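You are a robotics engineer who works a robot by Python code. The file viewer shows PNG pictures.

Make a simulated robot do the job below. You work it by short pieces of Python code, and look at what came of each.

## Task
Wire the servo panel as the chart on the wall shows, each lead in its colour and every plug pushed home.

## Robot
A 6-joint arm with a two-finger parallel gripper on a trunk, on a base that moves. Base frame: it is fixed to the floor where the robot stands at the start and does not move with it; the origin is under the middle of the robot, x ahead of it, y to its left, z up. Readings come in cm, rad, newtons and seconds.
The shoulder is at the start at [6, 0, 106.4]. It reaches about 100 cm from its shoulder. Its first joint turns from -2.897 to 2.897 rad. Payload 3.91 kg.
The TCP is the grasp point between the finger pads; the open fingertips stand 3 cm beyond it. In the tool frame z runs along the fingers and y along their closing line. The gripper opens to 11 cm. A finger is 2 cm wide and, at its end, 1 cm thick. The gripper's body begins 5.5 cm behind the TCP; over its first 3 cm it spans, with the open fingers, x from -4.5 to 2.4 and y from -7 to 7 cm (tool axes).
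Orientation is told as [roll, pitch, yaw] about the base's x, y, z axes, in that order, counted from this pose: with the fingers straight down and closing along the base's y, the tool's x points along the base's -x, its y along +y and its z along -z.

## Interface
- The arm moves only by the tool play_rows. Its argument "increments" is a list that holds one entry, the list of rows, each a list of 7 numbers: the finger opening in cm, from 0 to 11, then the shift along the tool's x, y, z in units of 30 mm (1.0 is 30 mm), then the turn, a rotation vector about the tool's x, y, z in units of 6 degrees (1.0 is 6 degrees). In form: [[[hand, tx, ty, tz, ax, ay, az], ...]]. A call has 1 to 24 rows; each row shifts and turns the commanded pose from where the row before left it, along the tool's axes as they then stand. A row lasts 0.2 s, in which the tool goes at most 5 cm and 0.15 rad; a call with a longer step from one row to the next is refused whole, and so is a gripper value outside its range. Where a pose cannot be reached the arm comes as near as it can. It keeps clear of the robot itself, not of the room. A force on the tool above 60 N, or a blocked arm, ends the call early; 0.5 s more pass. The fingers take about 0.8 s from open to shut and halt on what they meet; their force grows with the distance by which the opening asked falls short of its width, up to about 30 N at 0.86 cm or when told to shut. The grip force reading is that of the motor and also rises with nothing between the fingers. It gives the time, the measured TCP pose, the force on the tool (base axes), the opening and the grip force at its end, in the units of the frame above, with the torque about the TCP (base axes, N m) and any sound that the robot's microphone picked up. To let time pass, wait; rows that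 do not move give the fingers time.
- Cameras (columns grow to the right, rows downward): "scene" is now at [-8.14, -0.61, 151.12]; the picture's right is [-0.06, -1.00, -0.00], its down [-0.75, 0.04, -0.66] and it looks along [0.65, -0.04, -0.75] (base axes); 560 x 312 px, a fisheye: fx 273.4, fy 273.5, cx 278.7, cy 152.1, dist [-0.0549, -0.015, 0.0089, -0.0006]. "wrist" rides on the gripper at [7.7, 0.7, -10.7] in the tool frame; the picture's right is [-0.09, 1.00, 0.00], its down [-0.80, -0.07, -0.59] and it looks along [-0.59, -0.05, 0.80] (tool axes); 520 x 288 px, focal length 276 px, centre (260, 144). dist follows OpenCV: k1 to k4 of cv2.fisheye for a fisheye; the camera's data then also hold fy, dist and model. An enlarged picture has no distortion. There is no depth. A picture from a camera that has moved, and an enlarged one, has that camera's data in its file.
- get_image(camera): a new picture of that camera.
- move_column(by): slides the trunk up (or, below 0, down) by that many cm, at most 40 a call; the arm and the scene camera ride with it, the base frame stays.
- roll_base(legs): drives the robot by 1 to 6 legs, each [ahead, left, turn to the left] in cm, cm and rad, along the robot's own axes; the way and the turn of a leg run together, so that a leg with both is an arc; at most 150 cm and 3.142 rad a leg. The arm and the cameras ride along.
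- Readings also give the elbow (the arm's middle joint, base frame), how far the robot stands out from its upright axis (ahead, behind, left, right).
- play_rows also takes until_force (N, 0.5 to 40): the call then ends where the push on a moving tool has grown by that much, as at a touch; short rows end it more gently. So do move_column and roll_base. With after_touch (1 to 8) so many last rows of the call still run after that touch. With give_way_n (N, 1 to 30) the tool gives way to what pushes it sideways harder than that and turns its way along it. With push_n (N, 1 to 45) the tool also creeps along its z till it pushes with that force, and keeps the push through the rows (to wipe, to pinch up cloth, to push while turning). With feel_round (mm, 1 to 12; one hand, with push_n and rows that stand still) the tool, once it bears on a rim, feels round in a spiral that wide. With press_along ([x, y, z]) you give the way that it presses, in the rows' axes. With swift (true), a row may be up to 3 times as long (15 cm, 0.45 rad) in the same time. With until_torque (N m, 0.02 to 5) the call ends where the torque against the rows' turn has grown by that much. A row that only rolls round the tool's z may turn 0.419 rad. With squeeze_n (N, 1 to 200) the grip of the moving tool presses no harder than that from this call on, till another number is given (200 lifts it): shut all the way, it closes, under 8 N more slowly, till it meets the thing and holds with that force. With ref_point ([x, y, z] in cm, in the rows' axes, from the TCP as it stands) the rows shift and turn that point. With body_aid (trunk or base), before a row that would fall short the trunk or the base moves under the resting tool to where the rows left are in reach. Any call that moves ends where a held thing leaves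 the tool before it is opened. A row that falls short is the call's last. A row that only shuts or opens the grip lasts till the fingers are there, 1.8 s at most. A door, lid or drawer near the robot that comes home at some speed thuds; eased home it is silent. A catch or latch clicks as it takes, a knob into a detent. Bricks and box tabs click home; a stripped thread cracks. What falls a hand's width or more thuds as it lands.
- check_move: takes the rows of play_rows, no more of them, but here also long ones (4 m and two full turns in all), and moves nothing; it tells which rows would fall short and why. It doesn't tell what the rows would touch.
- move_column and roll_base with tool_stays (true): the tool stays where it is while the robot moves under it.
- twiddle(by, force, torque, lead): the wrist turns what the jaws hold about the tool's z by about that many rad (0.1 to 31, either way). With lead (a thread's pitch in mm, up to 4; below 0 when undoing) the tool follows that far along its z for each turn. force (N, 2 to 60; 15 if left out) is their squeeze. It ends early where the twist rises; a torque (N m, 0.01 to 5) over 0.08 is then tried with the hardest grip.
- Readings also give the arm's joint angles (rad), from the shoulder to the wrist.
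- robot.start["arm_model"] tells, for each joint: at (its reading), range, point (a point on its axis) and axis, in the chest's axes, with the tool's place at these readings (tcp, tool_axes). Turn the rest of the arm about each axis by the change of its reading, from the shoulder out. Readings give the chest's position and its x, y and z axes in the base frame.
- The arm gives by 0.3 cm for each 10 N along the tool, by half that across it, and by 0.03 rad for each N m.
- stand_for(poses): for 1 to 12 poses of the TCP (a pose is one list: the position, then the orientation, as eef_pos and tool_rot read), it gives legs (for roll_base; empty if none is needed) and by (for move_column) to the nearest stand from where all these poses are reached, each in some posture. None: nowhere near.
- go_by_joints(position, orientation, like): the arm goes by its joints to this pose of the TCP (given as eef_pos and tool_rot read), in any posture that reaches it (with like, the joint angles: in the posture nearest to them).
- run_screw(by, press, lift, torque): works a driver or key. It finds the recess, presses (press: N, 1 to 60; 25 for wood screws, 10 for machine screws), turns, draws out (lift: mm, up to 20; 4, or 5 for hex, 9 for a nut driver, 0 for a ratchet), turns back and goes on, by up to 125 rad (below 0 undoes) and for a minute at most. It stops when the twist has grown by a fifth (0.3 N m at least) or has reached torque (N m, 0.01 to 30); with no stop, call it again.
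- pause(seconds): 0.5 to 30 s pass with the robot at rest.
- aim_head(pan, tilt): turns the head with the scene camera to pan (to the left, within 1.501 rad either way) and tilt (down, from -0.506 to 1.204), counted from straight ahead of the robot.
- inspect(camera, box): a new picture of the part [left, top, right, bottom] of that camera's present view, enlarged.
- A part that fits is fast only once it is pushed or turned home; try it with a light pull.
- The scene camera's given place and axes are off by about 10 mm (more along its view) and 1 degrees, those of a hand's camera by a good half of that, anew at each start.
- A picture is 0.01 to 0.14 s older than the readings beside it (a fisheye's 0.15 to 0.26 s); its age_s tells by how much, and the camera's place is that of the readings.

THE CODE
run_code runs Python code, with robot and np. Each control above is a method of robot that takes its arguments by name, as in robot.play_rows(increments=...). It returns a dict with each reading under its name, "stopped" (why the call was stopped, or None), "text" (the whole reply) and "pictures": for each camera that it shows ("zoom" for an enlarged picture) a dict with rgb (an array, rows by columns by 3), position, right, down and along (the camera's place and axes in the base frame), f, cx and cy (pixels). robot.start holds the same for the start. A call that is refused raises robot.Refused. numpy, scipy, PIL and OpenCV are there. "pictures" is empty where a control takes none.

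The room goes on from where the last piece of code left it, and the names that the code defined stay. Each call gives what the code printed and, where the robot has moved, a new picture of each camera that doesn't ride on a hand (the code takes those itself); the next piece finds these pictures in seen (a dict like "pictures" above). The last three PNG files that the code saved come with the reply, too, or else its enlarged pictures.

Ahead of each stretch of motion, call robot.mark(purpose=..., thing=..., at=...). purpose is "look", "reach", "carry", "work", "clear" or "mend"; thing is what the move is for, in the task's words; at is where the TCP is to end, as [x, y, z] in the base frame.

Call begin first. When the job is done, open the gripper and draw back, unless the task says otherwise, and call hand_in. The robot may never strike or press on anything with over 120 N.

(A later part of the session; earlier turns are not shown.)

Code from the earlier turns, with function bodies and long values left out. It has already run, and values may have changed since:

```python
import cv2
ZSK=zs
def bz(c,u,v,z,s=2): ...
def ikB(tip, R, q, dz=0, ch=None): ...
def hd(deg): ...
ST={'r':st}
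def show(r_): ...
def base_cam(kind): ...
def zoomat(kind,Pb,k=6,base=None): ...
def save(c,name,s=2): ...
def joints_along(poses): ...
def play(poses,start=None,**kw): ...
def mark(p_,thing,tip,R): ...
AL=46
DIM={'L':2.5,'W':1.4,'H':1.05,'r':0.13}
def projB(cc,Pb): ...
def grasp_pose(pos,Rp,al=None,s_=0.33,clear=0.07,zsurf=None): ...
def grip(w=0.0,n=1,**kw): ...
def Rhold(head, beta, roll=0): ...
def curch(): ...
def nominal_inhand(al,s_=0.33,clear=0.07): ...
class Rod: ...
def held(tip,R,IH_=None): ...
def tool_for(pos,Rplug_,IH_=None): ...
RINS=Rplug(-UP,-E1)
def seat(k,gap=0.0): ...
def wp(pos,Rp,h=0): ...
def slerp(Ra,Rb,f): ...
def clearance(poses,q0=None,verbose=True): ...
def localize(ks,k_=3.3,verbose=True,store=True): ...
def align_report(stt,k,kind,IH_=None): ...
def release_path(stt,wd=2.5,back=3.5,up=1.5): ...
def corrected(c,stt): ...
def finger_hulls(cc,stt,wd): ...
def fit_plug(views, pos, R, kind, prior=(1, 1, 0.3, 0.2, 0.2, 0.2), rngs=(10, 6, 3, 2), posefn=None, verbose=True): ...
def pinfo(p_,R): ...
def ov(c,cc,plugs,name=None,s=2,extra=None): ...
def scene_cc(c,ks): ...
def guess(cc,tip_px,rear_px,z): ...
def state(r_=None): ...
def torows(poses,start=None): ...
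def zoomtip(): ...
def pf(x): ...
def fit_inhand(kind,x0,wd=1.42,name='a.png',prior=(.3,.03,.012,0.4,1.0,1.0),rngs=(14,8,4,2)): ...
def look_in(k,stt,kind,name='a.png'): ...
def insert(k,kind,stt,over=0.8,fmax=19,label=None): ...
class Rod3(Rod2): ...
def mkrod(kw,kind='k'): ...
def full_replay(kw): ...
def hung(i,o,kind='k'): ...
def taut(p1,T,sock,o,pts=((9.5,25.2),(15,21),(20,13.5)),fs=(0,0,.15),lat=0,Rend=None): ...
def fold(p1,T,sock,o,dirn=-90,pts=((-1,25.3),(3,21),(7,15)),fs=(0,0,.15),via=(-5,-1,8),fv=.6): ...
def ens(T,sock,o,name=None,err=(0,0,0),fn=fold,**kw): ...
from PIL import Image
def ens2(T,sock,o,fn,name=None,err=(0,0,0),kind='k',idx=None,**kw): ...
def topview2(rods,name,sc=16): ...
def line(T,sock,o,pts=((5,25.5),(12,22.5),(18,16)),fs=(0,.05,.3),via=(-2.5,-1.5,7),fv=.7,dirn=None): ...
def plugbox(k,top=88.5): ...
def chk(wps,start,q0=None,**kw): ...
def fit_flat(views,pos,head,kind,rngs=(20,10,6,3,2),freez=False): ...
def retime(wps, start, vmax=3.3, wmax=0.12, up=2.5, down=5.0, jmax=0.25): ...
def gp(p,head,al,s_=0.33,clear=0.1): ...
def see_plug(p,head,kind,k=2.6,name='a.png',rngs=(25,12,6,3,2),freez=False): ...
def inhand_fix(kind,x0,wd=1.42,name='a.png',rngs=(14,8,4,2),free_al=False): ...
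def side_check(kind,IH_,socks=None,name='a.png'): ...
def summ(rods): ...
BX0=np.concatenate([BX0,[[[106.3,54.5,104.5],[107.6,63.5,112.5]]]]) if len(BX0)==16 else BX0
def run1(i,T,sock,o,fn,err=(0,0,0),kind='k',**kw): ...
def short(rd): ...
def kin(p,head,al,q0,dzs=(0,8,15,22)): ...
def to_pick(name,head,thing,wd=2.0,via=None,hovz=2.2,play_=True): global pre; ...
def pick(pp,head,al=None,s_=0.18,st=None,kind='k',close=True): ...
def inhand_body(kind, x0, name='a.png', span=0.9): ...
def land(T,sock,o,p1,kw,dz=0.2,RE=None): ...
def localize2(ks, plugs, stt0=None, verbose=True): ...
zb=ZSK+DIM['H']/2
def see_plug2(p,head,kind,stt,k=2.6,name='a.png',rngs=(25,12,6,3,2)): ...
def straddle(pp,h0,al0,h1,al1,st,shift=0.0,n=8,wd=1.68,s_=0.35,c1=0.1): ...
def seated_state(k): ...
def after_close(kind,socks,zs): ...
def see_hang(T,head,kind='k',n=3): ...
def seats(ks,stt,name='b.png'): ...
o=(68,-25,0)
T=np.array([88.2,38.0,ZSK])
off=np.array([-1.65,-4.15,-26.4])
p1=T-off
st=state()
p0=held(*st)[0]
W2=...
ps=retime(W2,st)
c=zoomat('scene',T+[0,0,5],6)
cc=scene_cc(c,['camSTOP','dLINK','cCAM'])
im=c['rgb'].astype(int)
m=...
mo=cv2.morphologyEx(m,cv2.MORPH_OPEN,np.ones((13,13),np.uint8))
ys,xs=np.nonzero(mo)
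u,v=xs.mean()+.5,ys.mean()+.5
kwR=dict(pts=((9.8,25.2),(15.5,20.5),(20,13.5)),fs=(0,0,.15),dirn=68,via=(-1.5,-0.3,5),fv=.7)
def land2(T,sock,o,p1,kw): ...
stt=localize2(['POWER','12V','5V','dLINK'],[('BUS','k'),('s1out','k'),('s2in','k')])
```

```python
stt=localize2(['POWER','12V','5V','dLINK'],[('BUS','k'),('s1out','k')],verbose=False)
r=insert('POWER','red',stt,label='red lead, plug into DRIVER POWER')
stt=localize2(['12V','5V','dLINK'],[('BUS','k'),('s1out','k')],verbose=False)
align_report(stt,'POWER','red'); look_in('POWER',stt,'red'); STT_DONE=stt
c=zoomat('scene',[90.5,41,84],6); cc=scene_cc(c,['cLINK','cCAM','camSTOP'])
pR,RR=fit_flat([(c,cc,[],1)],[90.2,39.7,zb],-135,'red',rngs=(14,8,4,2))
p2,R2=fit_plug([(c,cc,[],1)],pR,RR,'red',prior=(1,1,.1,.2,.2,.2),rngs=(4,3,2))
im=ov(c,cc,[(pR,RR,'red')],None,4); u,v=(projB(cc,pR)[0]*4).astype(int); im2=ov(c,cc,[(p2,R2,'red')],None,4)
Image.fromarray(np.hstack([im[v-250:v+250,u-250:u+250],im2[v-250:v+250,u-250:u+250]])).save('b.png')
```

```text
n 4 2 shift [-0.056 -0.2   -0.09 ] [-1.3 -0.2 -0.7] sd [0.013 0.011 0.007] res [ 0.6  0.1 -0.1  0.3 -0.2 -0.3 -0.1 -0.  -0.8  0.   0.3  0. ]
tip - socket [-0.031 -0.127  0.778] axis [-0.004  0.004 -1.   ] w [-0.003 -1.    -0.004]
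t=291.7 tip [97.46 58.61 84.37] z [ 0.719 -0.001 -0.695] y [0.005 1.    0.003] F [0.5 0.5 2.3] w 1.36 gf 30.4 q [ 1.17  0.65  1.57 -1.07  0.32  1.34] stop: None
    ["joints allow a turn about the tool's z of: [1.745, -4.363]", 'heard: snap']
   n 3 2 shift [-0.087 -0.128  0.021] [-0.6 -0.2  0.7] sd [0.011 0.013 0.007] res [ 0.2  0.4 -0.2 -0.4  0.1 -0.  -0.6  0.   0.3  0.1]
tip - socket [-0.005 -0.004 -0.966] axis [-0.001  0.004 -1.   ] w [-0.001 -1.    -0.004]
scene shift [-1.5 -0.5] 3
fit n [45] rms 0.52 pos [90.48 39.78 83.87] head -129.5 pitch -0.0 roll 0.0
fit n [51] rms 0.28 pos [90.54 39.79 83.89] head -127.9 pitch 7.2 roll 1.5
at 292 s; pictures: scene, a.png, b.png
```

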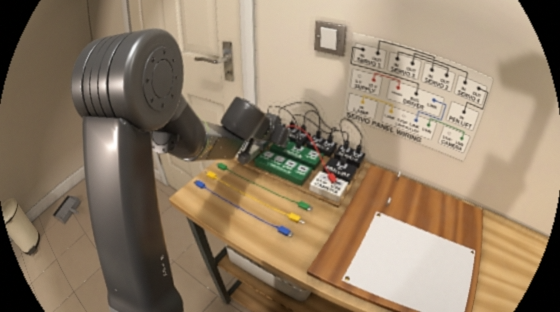

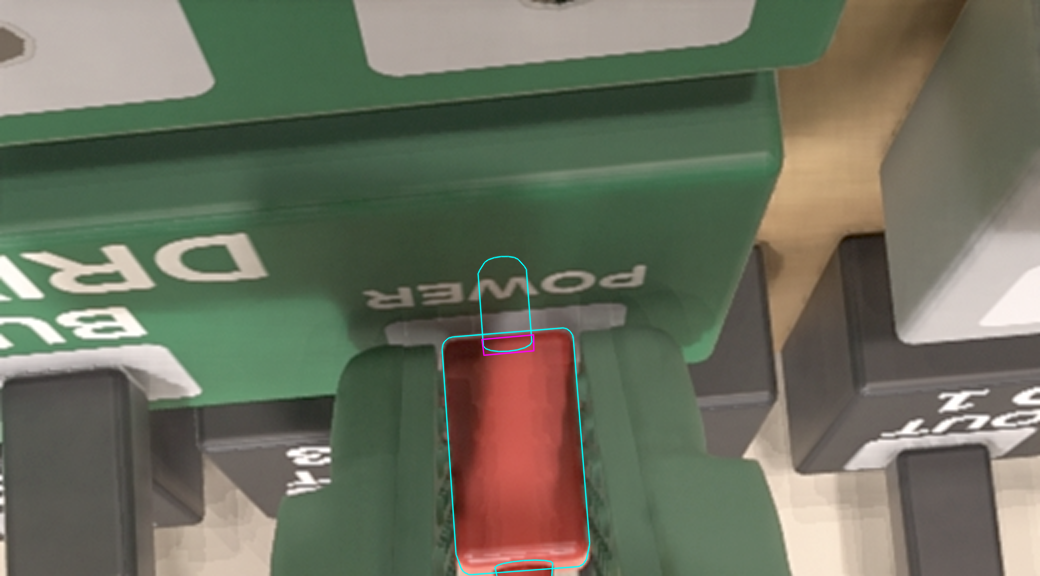

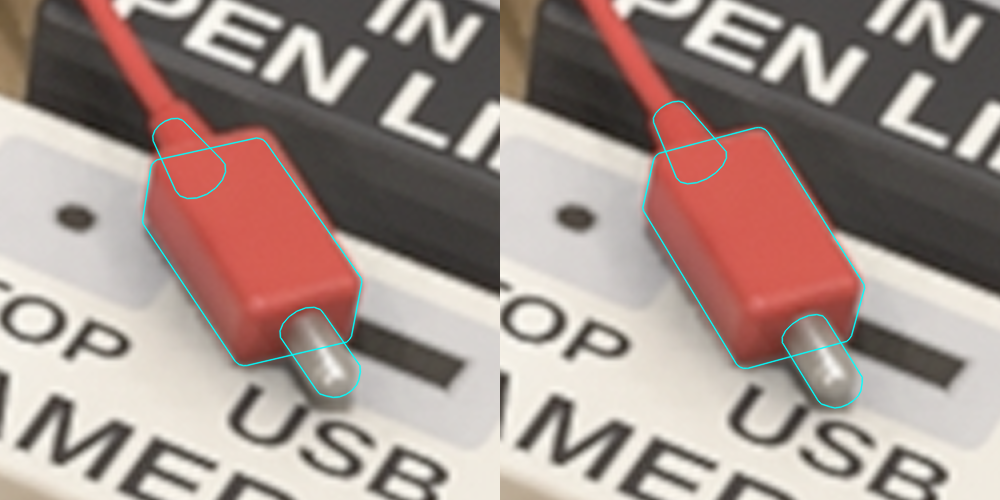

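```python
SV=(c,cc,[],0.8)
pR=p2+[-0.1,-0.04,0.1]; RR=Rhold(-128,7)
pre,w1=release_path(STT_DONE); ST['hand']=2.5
tS,RS=grasp_pose(pR,Rhold(-126,7),45,0.2,0.0)
W=[w1,(np.array([89,53,91.5]),slerp(STT_DONE[1],RS,.4),2.5),(tS+[-0.5,2.2,5],slerp(STT_DONE[1],RS,.92),2.5),(tS+[0,0.1,2.2],RS,2.5)]
ps=pre+retime(W,pre[-1][:2],vmax=3.4,wmax=0.125,up=2,down=3.5)
assert joints_along(ps); w_=clearance(ps); assert min(v[0] for v in w_.values())>1.2
mark('reach','red lead (12 V to POWER), second plug',tS,RS)
r=play(ps,STT_DONE)
stt=localize(['camUSB','camSTOP','cCAM','cLINK'])
save(base_cam('wrist'),'w.png')
c=zoomat('scene',[90.5,41,84],6); save(c,'b.png',2)
```

```text
rows 22 ik ok True limit hit False min [ 1.12  0.47  0.79 -1.08  0.31 -0.75] max [ 1.34  0.95  1.58 -0.18  1.89  1.34] max step [0.02 0.07 0.07 0.2  0.14 0.24]
clearance {'cam': (5.1, [97.4, 58.6, 84.0]), 'body': (4.8, [97.4, 58.6, 84.0]), 'wrist': (3.5, [90.3, 39.7, 86.4]), 'fore': (5.5, [90.3, 39.7, 86.4])}
t=296.8 tip [90.35 39.73 86.45] z [-0.36  -0.5   -0.788] y [-0.81   0.586 -0.002] F [ 0.2  0.7 -0.8] w 2.51 gf 0.0 q [ 1.34  0.95  0.8  -0.44  1.9  -0.74] stop: None
    ["joints allow a turn about the tool's z of: [3.665, -2.269]"]
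    err [-0.01 -0.14  0.14] [-0.003  0.002  0.003]
   camUSB [5.3 9.2] 1.46 REJ
   camSTOP [-0.2 -0.5] 1.27 
   cCAM [31.1 64.1] 1.76 REJ
   cLINK [-17.3 -26.6] 0.83 REJ
   shift [ 0.005  0.011 -0.   ] [ 0. -0. -0.] sd [0.019 0.016 0.12 ] res [0. 0.]
at 297 s; pictures: scene, w.png, b.png
```

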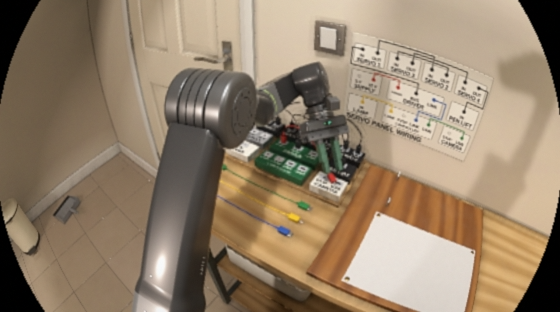

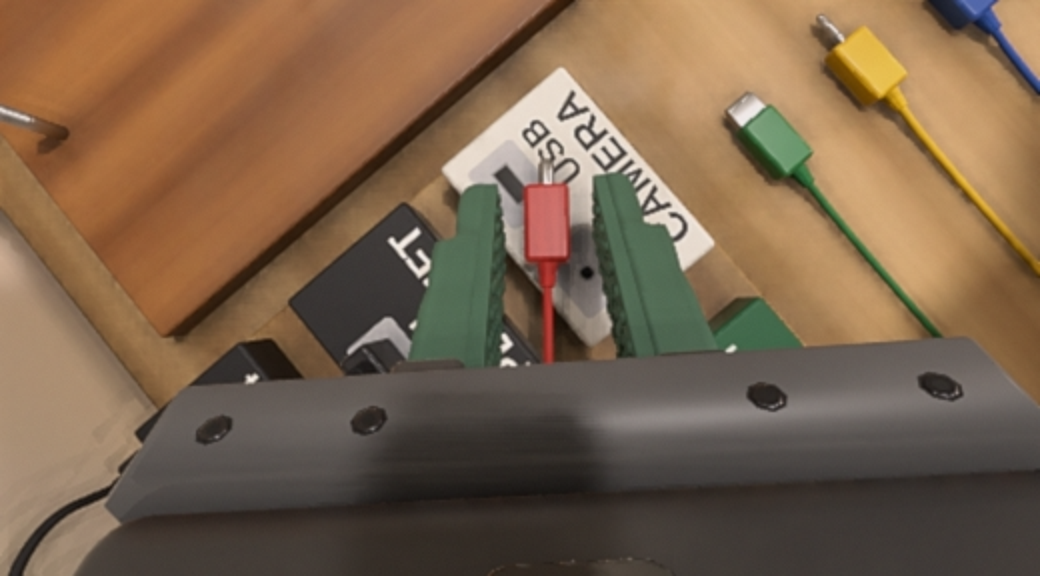

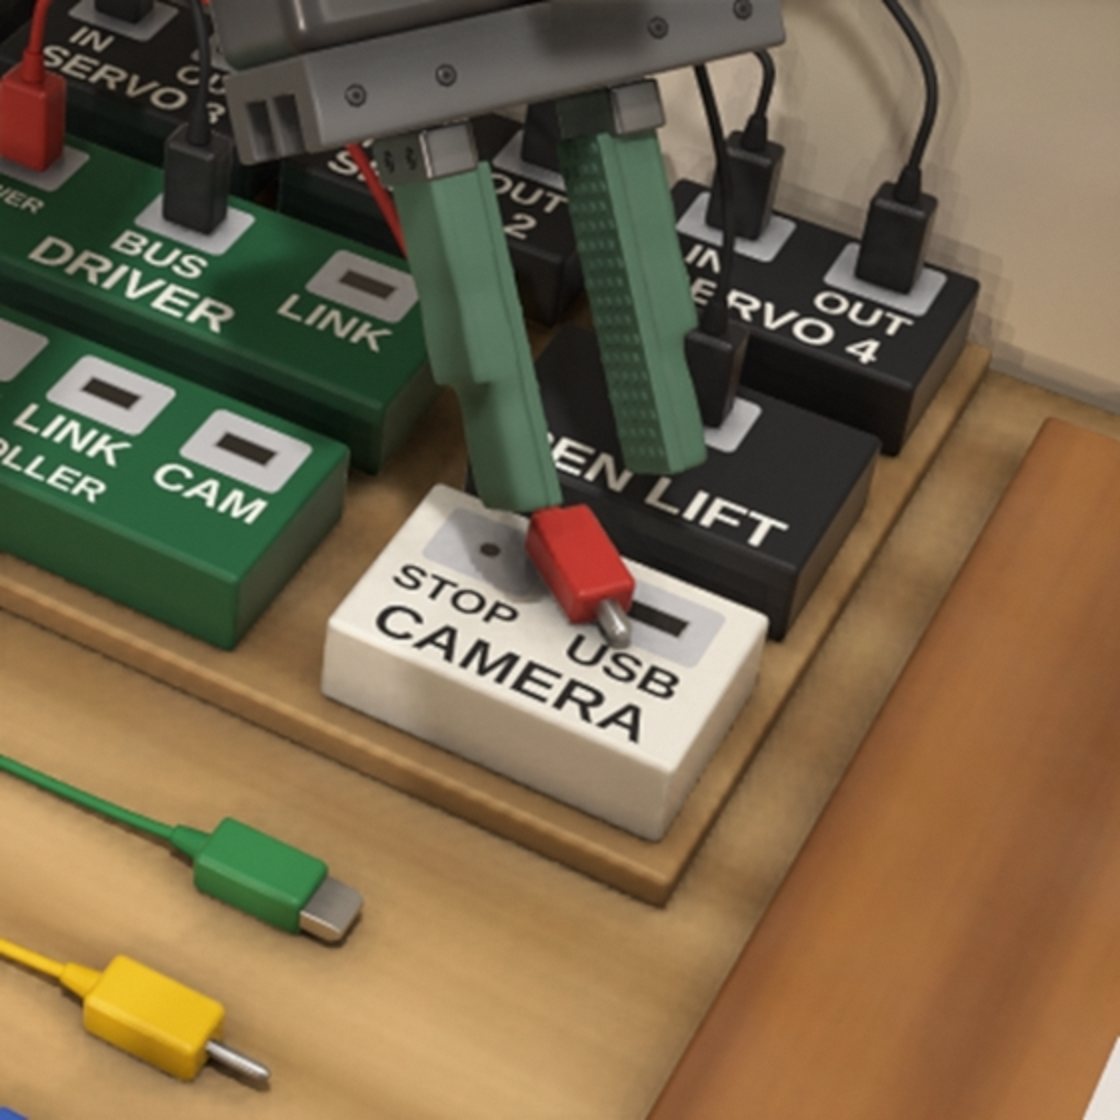

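```python
def fit_rest(views,pos,head,pitch,kind,zs,rngs=(10,6,3,2),roll=0):
    out={}
    def pf(x):
        h,b,r_=head+np.degrees(x[5]),pitch+np.degrees(x[4]),roll+np.degrees(x[3]); R_=Rhold(h,b,r_); out['a']=(h,b,r_)
        C=np.array([[sx*(DIM['L']/2-.06),sy*(DIM['W']/2-.06),sz*(DIM['H']/2-.06)] for sx in(-1,1) for sy in(-1,1) for sz in(-1,1)])@R_.T
        return np.array([pos[0]+x[0],pos[1]+x[1],zs+.06-C[:,2].min()]),R_
    p_,R_=fit_plug(views,np.array(pos,float),Rhold(head,pitch,roll),kind,prior=(2,2,1,.5,.5,.5),rngs=rngs,posefn=pf); return p_,R_,out['a']
def two_views(p,stt,socks,k=3.0):
    Z=zoomat('wrist',p,k); cw=corrected(Z,stt); c=zoomat('scene',p,6); cs=scene_cc(c,socks); wd=ST['r']['gripper_width']
    return [(Z,cw,finger_hulls(cw,stt,wd),0.6),(c,cs,finger_hulls(cs,stt,wd+0.0),1.0)]
def show_views(V,p_,R_,kind,name='a.png'):
    ims=[]
    for (c_,cc_,_,_),s in zip(V,(2,4)):
        im=ov(c_,cc_,[(p_,R_,kind)],None,s); u,v=(projB(cc_,p_)[0]*s).astype(int); v=np.clip(v,280,im.shape[0]-280); u=np.clip(u,250,im.shape[1]-250); ims.append(im[v-280:v+280,u-250:u+250])
    Image.fromarray(np.hstack(ims)).save(name)
V=two_views(pR,stt,['cLINK','cCAM','camSTOP','dLINK'])
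p_,R_,an=fit_rest(V,pR,-128,7,'red',ZSK); show_views(V,p_,R_,'red')
_=fit_rest(V[1:],p_,an[0],an[1],'red',ZSK,rngs=(4,3,2)); _=fit_rest(V[:1],p_,an[0],an[1],'red',ZSK,rngs=(4,3,2))
```

```text
scene shift [-1.6 -0.9] 4
fit n [78, 48] rms 0.19 pos [90.44 39.76 84.01] head -129.0 pitch 6.3 roll 0.2
fit n [47] rms 0.21 pos [90.43 39.76 84.01] head -129.3 pitch 5.8 roll 1.7
fit n [75] rms 0.1 pos [90.45 39.78 84.16] head -129.1 pitch 14.3 roll 0.5
at 297 s; pictures: a.png
```

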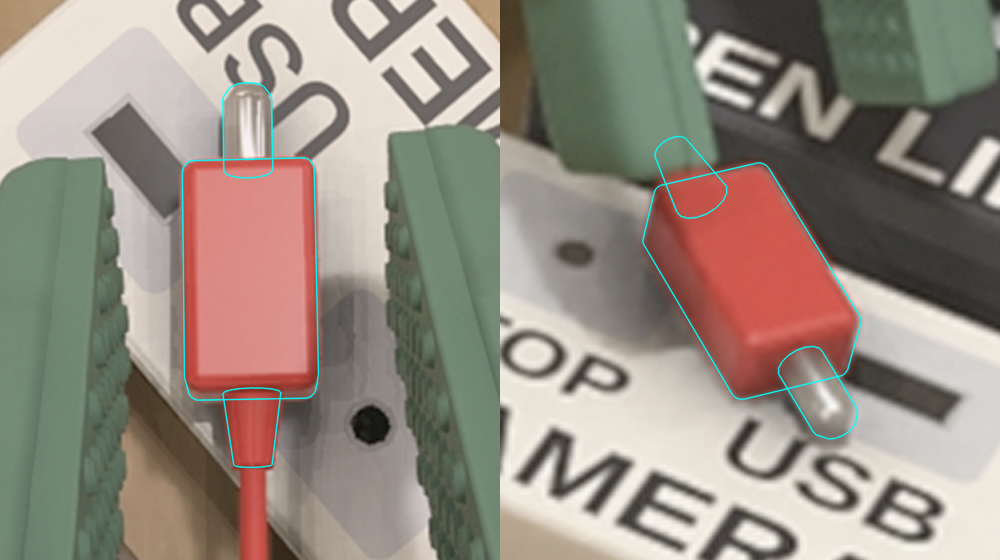

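```python
ok=pick(np.r_[p_[:2],zb],-129,al=52.5,s_=0.12,st=stt,close=False)
stt=localize(['camUSB','camSTOP','cCAM'],verbose=True)
V=two_views(p_,stt,['cLINK','cCAM','dLINK'])
p4,R4,an4=fit_rest(V,p_,-129,6.5,'red',ZSK,rngs=(8,5,3,2)); show_views(V,p4,R4,'red')
```

```text
rows 11 ik ok True limit hit False min [ 1.34  0.95  0.79 -0.44  1.87 -0.74] max [ 1.35  0.98  0.81 -0.41  1.9  -0.69] max step [0.01 0.01 0.01 0.01 0.01 0.01]
clearance {'cam': (13.5, [90.4, 39.7, 83.6]), 'body': (5.5, [90.4, 39.7, 83.6]), 'wrist': (3.3, [90.4, 39.7, 85.6]), 'fore': (5.3, [90.4, 39.7, 85.2])}
t=299.1 tip [90.36 39.55 84.12] z [-0.387 -0.474 -0.791] y [-0.774  0.633 -0.001] F [-0.7 -0.8  1.6] w 2.51 gf 0.1 q [ 1.35  0.98  0.8  -0.41  1.88 -0.68] stop: stopped in row 9: the force on the tool changed by as much as was asked; the commanded pose now lies on the row's line, as far along as the tool got
    ["joints allow a turn about the tool's z of: [3.665, -2.269]", "stopped in row 9: the force on the tool changed by as much as was asked; the commanded pose now lies on the row's line, as far along as the tool got"]
    err [-0.04 -0.2   0.41] [-0.003  0.006 -0.005]
    height over plan 0.05
   camUSB [ 7.8 13.7] 1.47 REJ
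   camSTOP [ -9.5 -39.2] 6.48 REJ
   cCAM [32.2 56.3] 0.23 REJ
   shift [0. 0. 0.] [0. 0. 0.] sd [0.12 0.12 0.12] res []
scene shift [-1.5 -1. ] 3
fit n [84, 29] rms 0.18 pos [90.46 39.79 84.01] head -128.9 pitch 6.5 roll -0.2
at 299 s; pictures: scene, a.png
```

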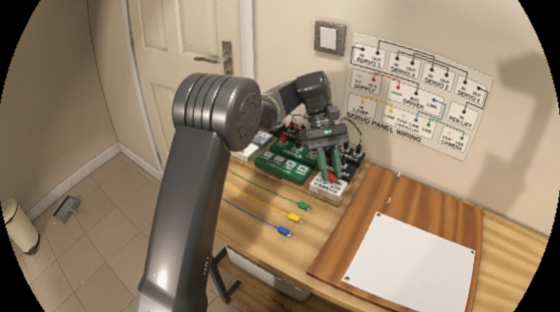

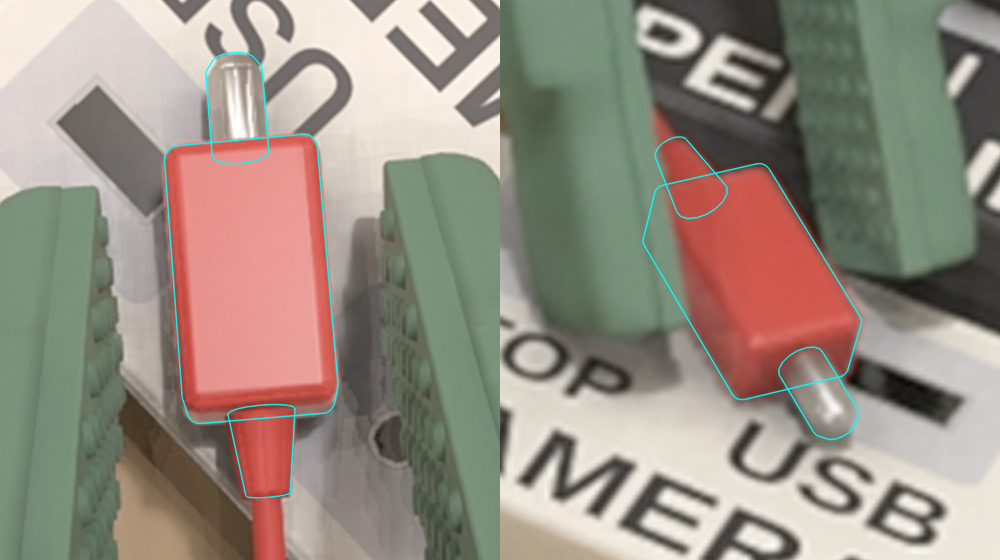

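```python
def ih_from(stt,p_,R_,ztouch=None):
    t,R=stt; t=t.copy(); pit=np.arcsin(-R[2,2])
    if ztouch is not None: t[2]=ztouch+np.cos(pit)+0.015
    al=np.degrees(pit-np.arcsin(-R_[2,0])); d=R_.T@(t-p_); cl=d[2]+DIM['H']/2-np.cos(np.radians(al)); print('alpha',al.round(1),'s',d[0].round(2),'clear',cl.round(2))
    return nominal_inhand(al,d[0],cl)
x0=ih_from(stt,p4,R4,ZSK)
grip(0.0)
IH=inhand_body('red',x0,'b.png')
stt=state(); V=two_views(p4,stt,['cLINK','cCAM','dLINK'])
p5,R5,an5=fit_rest(V,p4,-129,6.5,'red',ZSK,rngs=(8,5,3,2)); show_views(V,p5,R5,'red')
```

```text
alpha 45.7 s 0.18 clear -0.19
t=299.8 tip [90.39 39.58 84.12] z [-0.385 -0.469 -0.795] y [-0.773  0.635 -0.   ] F [0.8 0.4 2. ] w 1.39 gf 29.8 q [ 1.35  0.98  0.8  -0.4   1.88 -0.68] stop: None
    ['mean force: [-0.15, -0.28, 0.82]', "joints allow a turn about the tool's z of: [3.665, -2.269]"]
in hand [-0.2   0.    2.8  45.67  0.    0.  ] slid -0.1 score 69 finger corner behind face by 0.28
scene shift [-1.3 -0.8] 3
fit n [44, 21] rms 0.35 pos [90.36 39.75 84.04] head -125.5 pitch 6.6 roll -2.9
at 300 s; pictures: scene, b.png, a.png
```

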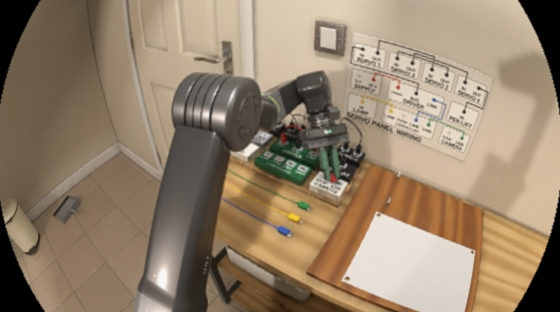

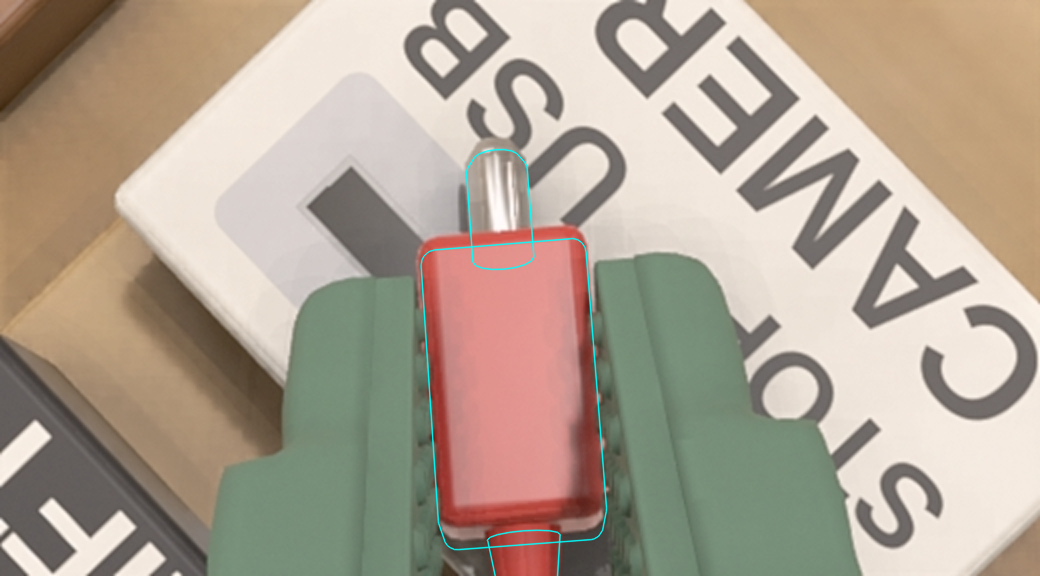

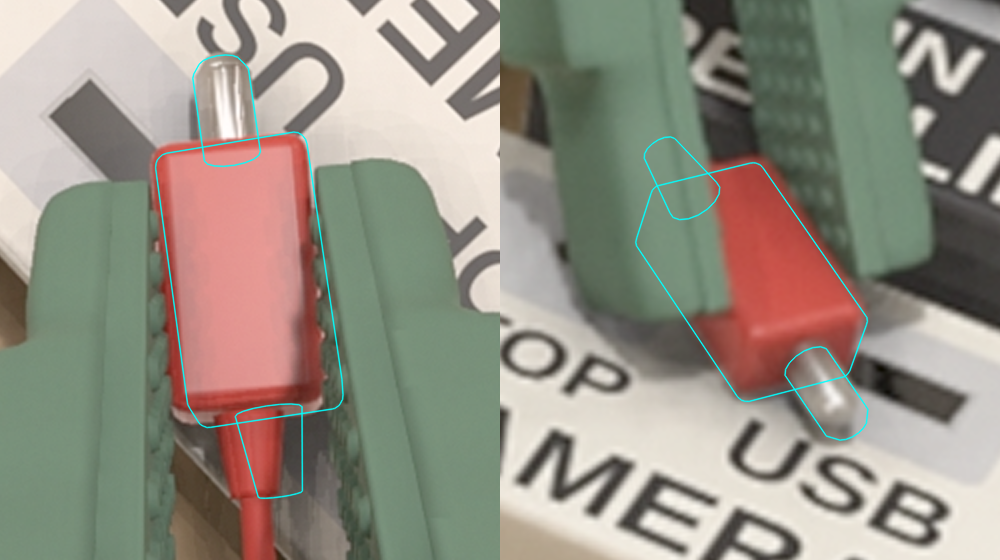

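```python
IH=x0.copy(); st=state(); p0,Rp0=held(*st); S_=seat('12V')
W=[wp(p0+[-0.4,0.8,2.6],slerp(Rp0,RINS,.05)),wp([89,47.5,92],slerp(Rp0,RINS,.38)),wp([90.5,58,95],slerp(Rp0,RINS,.78)),wp([95.3,64.6,91.5],slerp(Rp0,RINS,.98)),wp(S_+[-0.2,0,3.4],RINS),wp(S_+[0,0,1.8],RINS)]
ps=retime(W,st,vmax=3.0,wmax=0.13,up=2.5,down=4); assert joints_along(ps); w_=clearance(ps); assert min(v[0] for v in w_.values())>1.2
mark('carry','red lead (12 V to POWER), second plug',*W[-1][:2])
r=play(ps,st)
stt=localize2(['12V','5V'],[('POWER','red'),('BUS','k')])
align_report(stt,'12V','red'); look_in('12V',stt,'red'); save(base_cam('wrist'),'w.png'); save(zoomat('scene',[97,58,87],4),'b.png',2)
```

```text
rows 19 ik ok True limit hit False min [ 1.02  0.46  0.8  -0.91  0.47 -0.68] max [ 1.35  0.98  1.44 -0.16  1.88  1.24] max step [0.04 0.07 0.06 0.15 0.14 0.22]
clearance {'cam': (6.8, [97.6, 65.4, 86.3]), 'body': (6.5, [90.2, 39.7, 84.5]), 'wrist': (3.6, [90.2, 39.7, 84.5]), 'fore': (5.6, [90.0, 40.1, 86.1])}
t=304.0 tip [97.69 65.54 86.24] z [ 0.714  0.004 -0.7  ] y [-0.001  1.     0.004] F [ 0.1 -0.3  0.3] w 1.39 gf 30.1 q [ 1.04  0.68  1.43 -0.9   0.47  1.23] stop: None
    ["joints allow a turn about the tool's z of: [1.745, -4.189]"]
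    err [ 0.    0.08 -0.07] [0.002 0.005 0.005]
   plug POWER [0.003 0.002 0.021]
   plug BUS [0.003 0.026 0.015]
   n 2 2 shift [-0.094 -0.102  0.026] [-0.1  0.  -0.6] sd [0.028 0.01  0.016] res [-0.1  0.2  0.  -0.1  0.4 -0.3 -0.3 -0.1]
tip - socket [-0.061  0.157  0.776] axis [-0.005  0.002 -1.   ] w [ 0.004 -1.    -0.002]
at 304 s; pictures: scene, a.png, w.png, b.png
```

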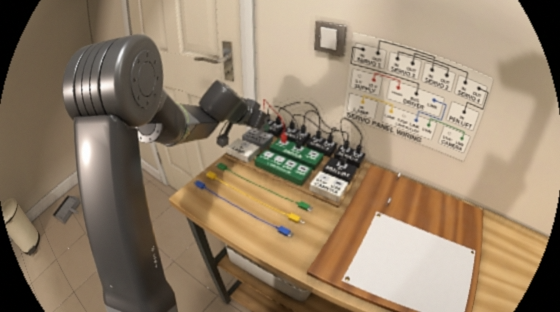

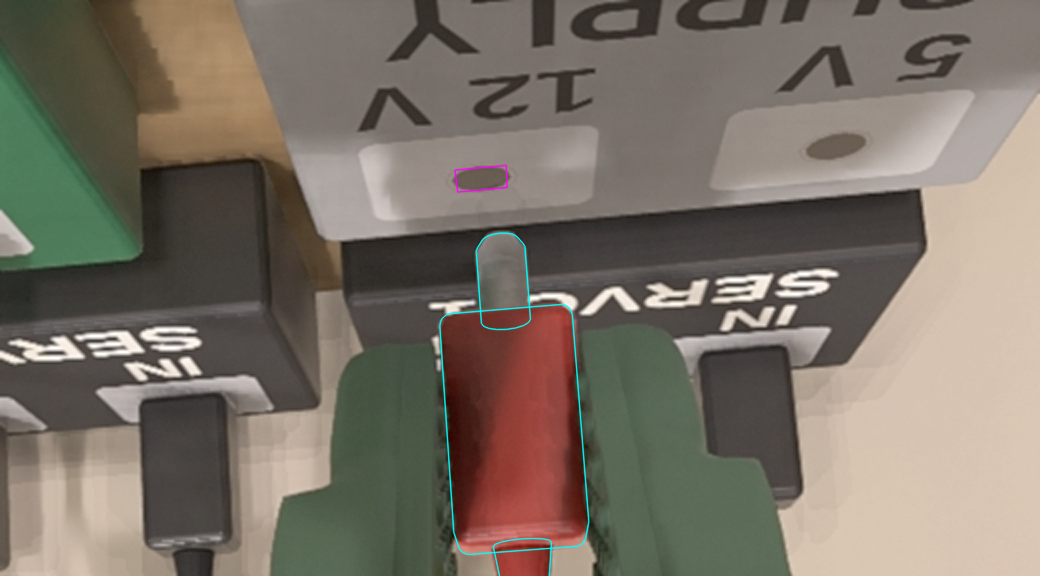

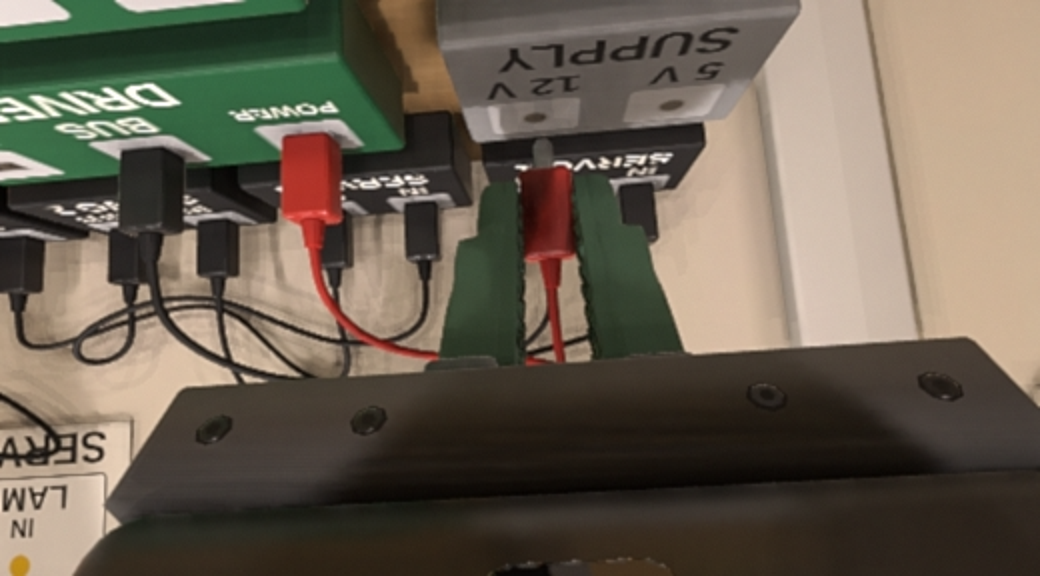

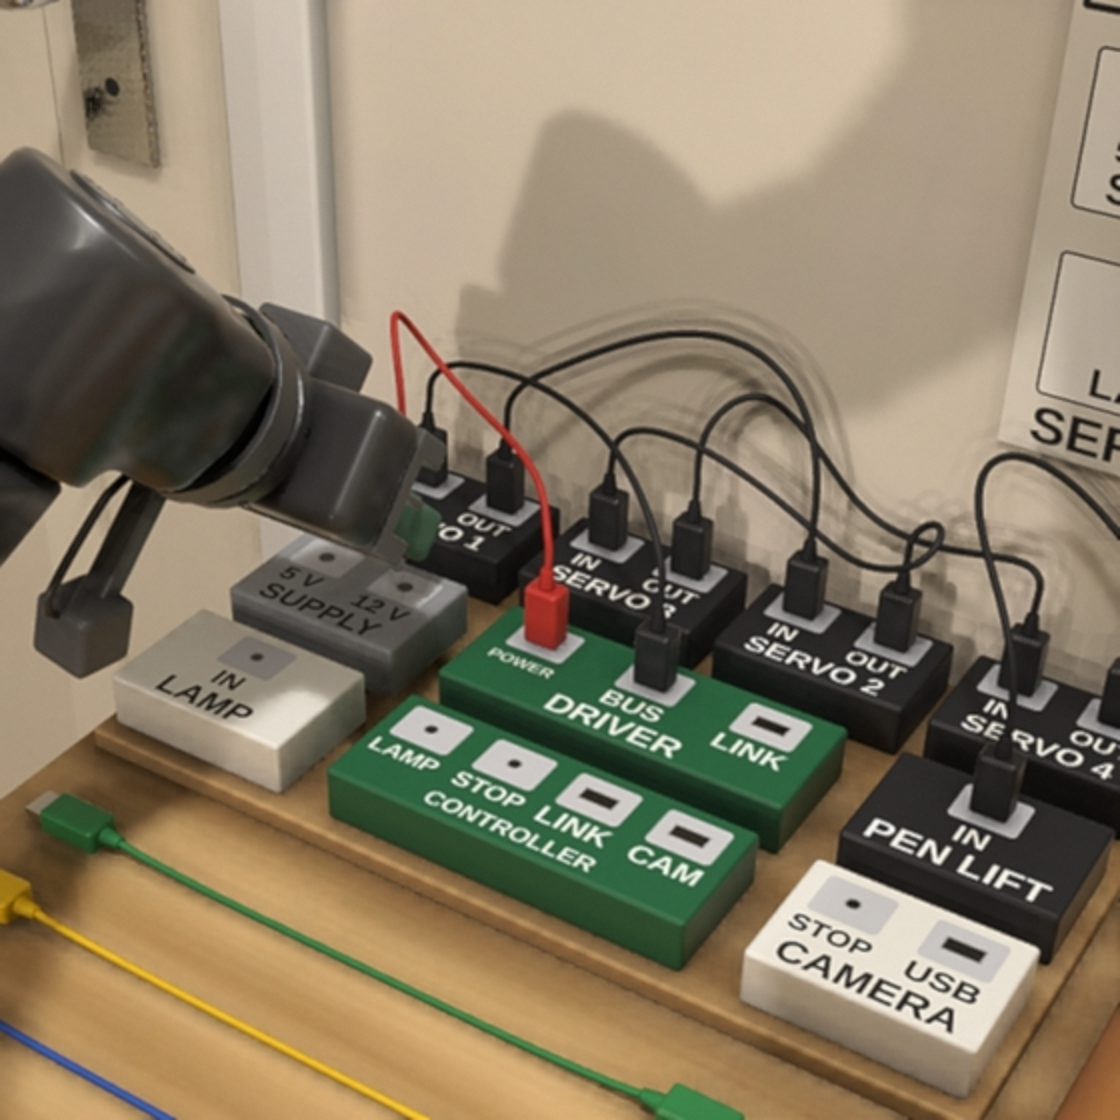

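```python
r=insert('12V','red',stt,label='red lead, plug into SUPPLY 12 V')
stt=localize2(['5V'],[('POWER','red'),('BUS','k')],verbose=False)
align_report(stt,'12V','red'); look_in('12V',stt,'red'); STT_DONE=stt; seats(['POWER','BUS'],stt)
```

```text
tip - socket [-0.061  0.157  0.776] axis [-0.005  0.002 -1.   ] w [ 0.004 -1.    -0.002]
t=306.7 tip [97.74 65.55 84.61] z [ 0.718  0.003 -0.696] y [-0.004  1.     0.   ] F [-0.6  0.   1.8] w 1.39 gf 29.9 q [ 1.05  0.7   1.46 -1.    0.44  1.32] stop: None
    ["joints allow a turn about the tool's z of: [1.571, -4.363]", 'heard: snap']
   n 1 2 shift [-0.093 -0.24  -0.042] [-0.5  0.  -0.4] sd [0.027 0.011 0.018] res [-0.  -0.1  0.1  0.3 -0.2 -0. ]
tip - socket [ 0.087  0.003 -0.934] axis [ 0.001 -0.002 -1.   ] w [ 0.006 -1.     0.002]
at 307 s; pictures: scene, a.png, b.png
```

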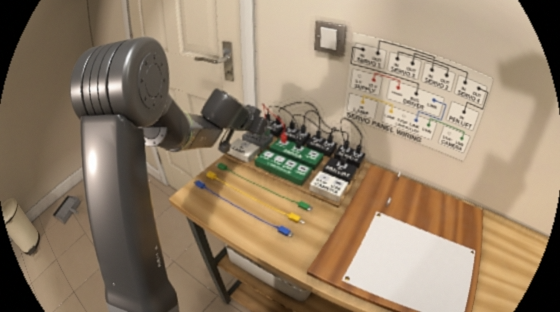

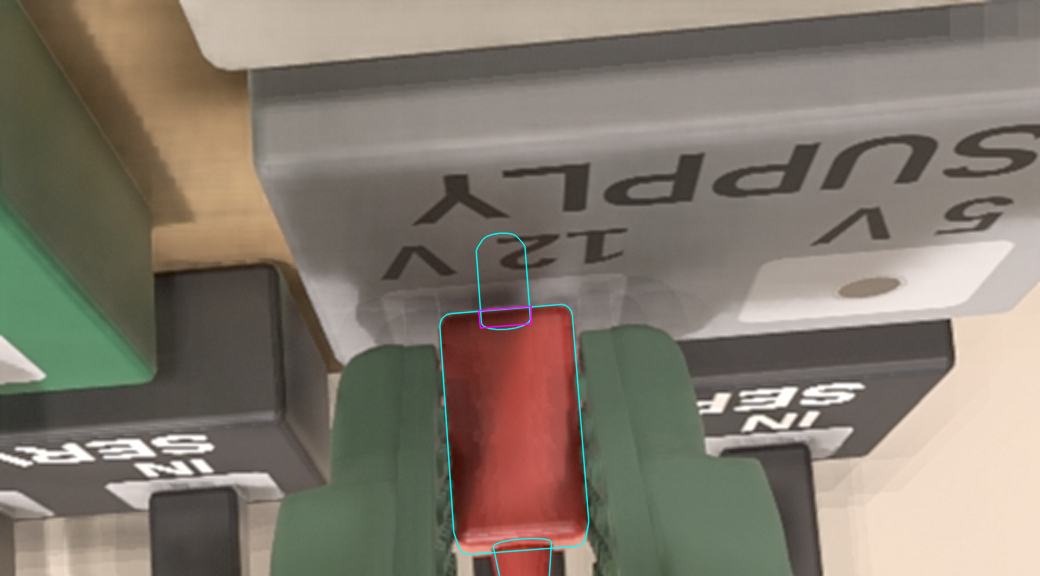

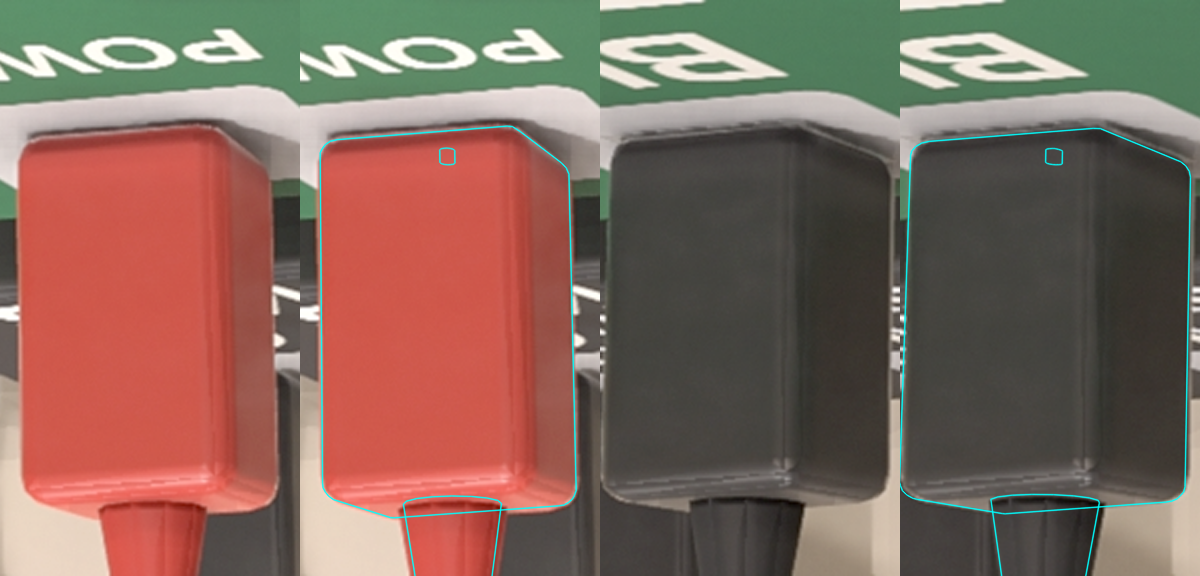

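```python
IH=nominal_inhand(AL,0.18,0.0)
p=to_pick('blueR',-90,'x',wd=2.5,via=[86,59,92],play_=False)
o=(-68,-25,0); T=np.array([88.2,69.0,ZSK]); off=np.array([-2.0,4.9,-26.3]); p1=T-off
g,Rg=gp(p,-90,AL,0.18,0.0); q,ok=ikB(g,Rg,np.array([1.27,0.7,1.53,-0.77,1.28,-0.89]),0,curch())
W2=[wp(p+[0,1.2,4],Rhold(-90,-2)),wp([72.6,51,96.5],Rhold(-88,-12)),wp([73.2,60.3,105.7],Rhold(-80,-22)),wp([77,63.3,111],Rhold(-74,-25)),wp([84.5,64,112.6],Rhold(-70,-25)),wp(p1+[0,0,2],Rhold(*o))]
ps,q=chk(W2,(g,Rg),q)
kwL=dict(kwR,dirn=-68,via=(-1.5,0.3,5))
ps,q=chk([wp(p1,Rhold(*o))]+line(T,'dLINK',o,**kwL)[:-1],ps[-1][:2],q)
for head,al in [(130,52),(128,46),(120,46)]: kin(np.array([90.4,67.4,zb]),head,al,[1.2,1.03,0.84,0.69,1.59,1.1],dzs=(0,))
BX=np.concatenate([BX0,plugbox('BUS'),plugbox('POWER')])
print(' '.join(short(run1(i,T,'dLINK',o,line,kind='usb',**kwL)) for i in (2,3,5,7,8,9)))
BX=BX0.copy()
for k in ('dLINK','cLINK','cCAM','camUSB','cLAMP'):
    for al in (40,43,46):
        t,R=tool_for(seat(k),RINS,nominal_inhand(al)); print(k,al,*[ikB(t,R,np.array([1.3,.6,1.6,-.8,.3,1.0]),dz,curch())[0][[3,4]].round(2) for dz in (0,-6,-10)],end=' | ')
    print()
```

```text
rows 23 ik ok True limit hit False min [ 1.    0.43  1.38 -1.    0.43 -0.74] max [ 1.08  0.71  1.76 -0.34  1.43  1.32] max step [0.03 0.08 0.07 0.16 0.1  0.25]
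clearance {'cam': (5.1, [97.7, 65.4, 84.2]), 'body': (5.1, [97.7, 65.4, 84.2]), 'wrist': (8.2, [97.7, 65.4, 84.2]), 'fore': (10.9, [97.7, 65.4, 84.2])}
rows 16 ok True min [ 0.67  0.48  0.6  -1.21  1.35 -1.53] max [ 1.05  0.87  1.77 -0.67  2.1  -0.71] end [ 0.83  0.87  0.6  -1.21  1.93 -1.53]
clearance {'cam': (16.2, [72.5, 42.9, 82.3]), 'body': (6.6, [72.5, 42.9, 82.3]), 'wrist': (9.7, [72.5, 42.9, 82.3]), 'fore': (11.0, [72.5, 42.9, 82.3])}
rows 26 ok True min [ 0.83  0.57  0.66 -1.2   0.26 -1.48] max [ 1.33  0.87  1.58 -0.46  1.92  0.86] end [ 1.33  0.57  1.58 -0.72  0.26  0.86]
clearance {'cam': (7.2, [97.4, 48.6, 86.6]), 'body': (7.5, [97.4, 48.6, 86.6]), 'wrist': (10.5, [95.7, 49.8, 95.0]), 'fore': (13.9, [97.4, 48.6, 86.6])}
[90.4 67.4] 130 52 [0.61 0.62 1.79] 2.5
[90.4 67.4] 128 46 [0.6  0.72 1.82] 2.4
[90.4 67.4] 120 46 [0.7  0.74 1.7 ] 4.1
(89.3 67.9 83.9 h124 p-2 r-0) (89.6 68.1 83.9 h122 p-0 r-0) (89.9 67.3 83.9 h130 p0 r-0) (89.7 67.9 84.0 h124 p-7 r-0) (89.9 68.2 83.9 h123 p-0 r-0) (89.8 67.1 83.9 h130 p-0 r-0)
dLINK 40 [-0.44  0.38] [-0.32  0.54] [-0.27  0.65] | dLINK 43 [-0.61  0.29] [-0.4   0.46] [-0.33  0.56] | dLINK 46 [-0.96  0.19] [-0.53  0.37] [-0.41  0.48] | 
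cLINK 40 [-0.74  0.32] [-0.49  0.49] [-0.41  0.61] | cLINK 43 [-1.06  0.24] [-0.63  0.41] [-0.5   0.53] | cLINK 46 [-1.56  0.17] [-0.83  0.33] [-0.63  0.45] | 
cCAM 40 [-0.63  0.29] [-0.4   0.47] [-0.33  0.59] | cCAM 43 [-0.97  0.19] [-0.52  0.39] [-0.41  0.51] | cCAM 46 [-1.72  0.09] [-0.71  0.3 ] [-0.52  0.42] | 
camUSB 40 [-0.12  0.31] [-0.08  0.48] [-0.07  0.59] | camUSB 43 [-0.18  0.21] [-0.1   0.39] [-0.08  0.51] | camUSB 46 [-1.22 -0.03] [-0.14  0.3 ] [-0.1   0.42] | 
cLAMP 40 [-0.84  0.41] [-0.61  0.56] [-0.53  0.67] | cLAMP 43 [-1.07  0.35] [-0.75  0.49] [-0.63  0.6 ] | cLAMP 46 [-1.37  0.31] [-0.93  0.43] [-0.76  0.53] |
at 307 s; pictures: none, as the robot has not moved
```

```python
AL=41; IH=nominal_inhand(AL,0.18,0.0)
p=to_pick('blueR',-90,'x',wd=2.5,via=[86,59,92],play_=False)
o=(-63,-25,0); T=np.array([88.3,68.9,ZSK]); off=np.array([-2.4,4.7,-26.3]); p1=T-off
g,Rg=gp(p,-90,AL,0.18,0.0); q,ok=ikB(g,Rg,np.array([1.27,0.7,1.53,-0.77,1.28,-0.89]),0,curch())
def W2f(p): return [wp(p+[0,1.2,4],Rhold(-90,-2)),wp([72.6,51,96.5],Rhold(-82,-12)),wp([74,60.3,105.7],Rhold(-66,-22)),wp([78,63.6,111],Rhold(-62,-25)),wp([85,64.2,112.6],Rhold(-62,-25)),wp(p1+[0,0,2],Rhold(*o))]
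ps,q=chk(W2f(p),(g,Rg),q)
ps,q=chk([wp(p1,Rhold(*o))]+line(T,'dLINK',o,**kwL)[:-1],ps[-1][:2],q)
BX=np.concatenate([BX0,plugbox('BUS'),plugbox('POWER')])
print(' '.join(short(run1(i,T,'dLINK',o,line,kind='usb',**kwL)) for i in (2,3,5,7,8,9)))
BX=BX0.copy()
```

```text
rows 24 ik ok True limit hit False min [ 1.    0.45  1.37 -1.    0.43 -0.69] max [ 1.06  0.71  1.76 -0.36  1.47  1.32] max step [0.03 0.07 0.07 0.16 0.1  0.24]
clearance {'cam': (5.1, [97.7, 65.4, 84.2]), 'body': (5.1, [97.7, 65.4, 84.2]), 'wrist': (8.2, [97.7, 65.4, 84.2]), 'fore': (10.4, [72.5, 42.9, 83.0])}
rows 16 ok True min [ 0.64  0.49  0.74 -1.28  1.4  -1.49] max [ 1.02  0.83  1.77 -0.72  1.92 -0.66] end [ 0.82  0.83  0.74 -1.28  1.83 -1.49]
clearance {'cam': (15.8, [72.5, 42.9, 82.3]), 'body': (5.7, [72.5, 42.9, 82.3]), 'wrist': (8.7, [72.5, 42.9, 82.3]), 'fore': (9.5, [72.5, 42.9, 82.3])}
rows 26 ok True min [ 0.82  0.58  0.79 -1.27  0.42 -1.44] max [ 1.32  0.83  1.48 -0.39  1.82  0.57] end [ 1.32  0.58  1.48 -0.42  0.42  0.57]
clearance {'cam': (8.2, [97.4, 48.6, 86.6]), 'body': (7.9, [95.8, 49.2, 92.8]), 'wrist': (10.9, [95.8, 49.2, 92.8]), 'fore': (13.7, [95.8, 50.2, 97.1])}
(89.9 67.7 83.9 h127 p-1 r-0) (90.5 67.2 83.9 h127 p-0 r-0) (89.9 67.2 83.9 h131 p0 r-0) (89.8 67.6 84.0 h128 p-5 r-0) (90.0 67.9 83.9 h126 p-0 r-0) (89.8 67.2 83.9 h130 p-0 r-0)
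at 307 s; pictures: none, as the robot has not moved
```

```python
p=to_pick('blueR',-90,'blue lead (DRIVER LINK to CONTROLLER LINK), first plug',wd=2.5,via=[86,59,92])
pp,hh=see_plug(p,-90,'usb',k=3,rngs=(20,10,6,3,2))
save(zoomat('scene',[98,56,86],3.6),'b.png',2)
```

```text
rows 24 ik ok True limit hit False min [ 1.    0.45  1.37 -1.    0.43 -0.69] max [ 1.06  0.71  1.76 -0.36  1.47  1.32] max step [0.03 0.07 0.07 0.16 0.1  0.24]
clearance {'cam': (5.1, [97.7, 65.4, 84.2]), 'body': (5.1, [97.7, 65.4, 84.2]), 'wrist': (8.2, [97.7, 65.4, 84.2]), 'fore': (10.4, [72.5, 42.9, 83.0])}
t=312.3 tip [72.16 42.85 83.01] z [-0.006 -0.751 -0.661] y [-1.     0.006  0.002] F [0.4 0.3 0.4] w 2.48 gf 0.1 q [ 1.02  0.56  1.77 -0.7   1.4  -0.68] stop: None
    ["joints allow a turn about the tool's z of: [3.665, -2.269]"]
    err [-0.37 -0.17 -0.11] [ 0.005  0.005 -0.004]
fit n [92] rms 0.64 pos [72.36 42.75 80.5 ] head -89.4 pitch -0.0 roll -0.0
at 312 s; pictures: scene, a.png, b.png
```

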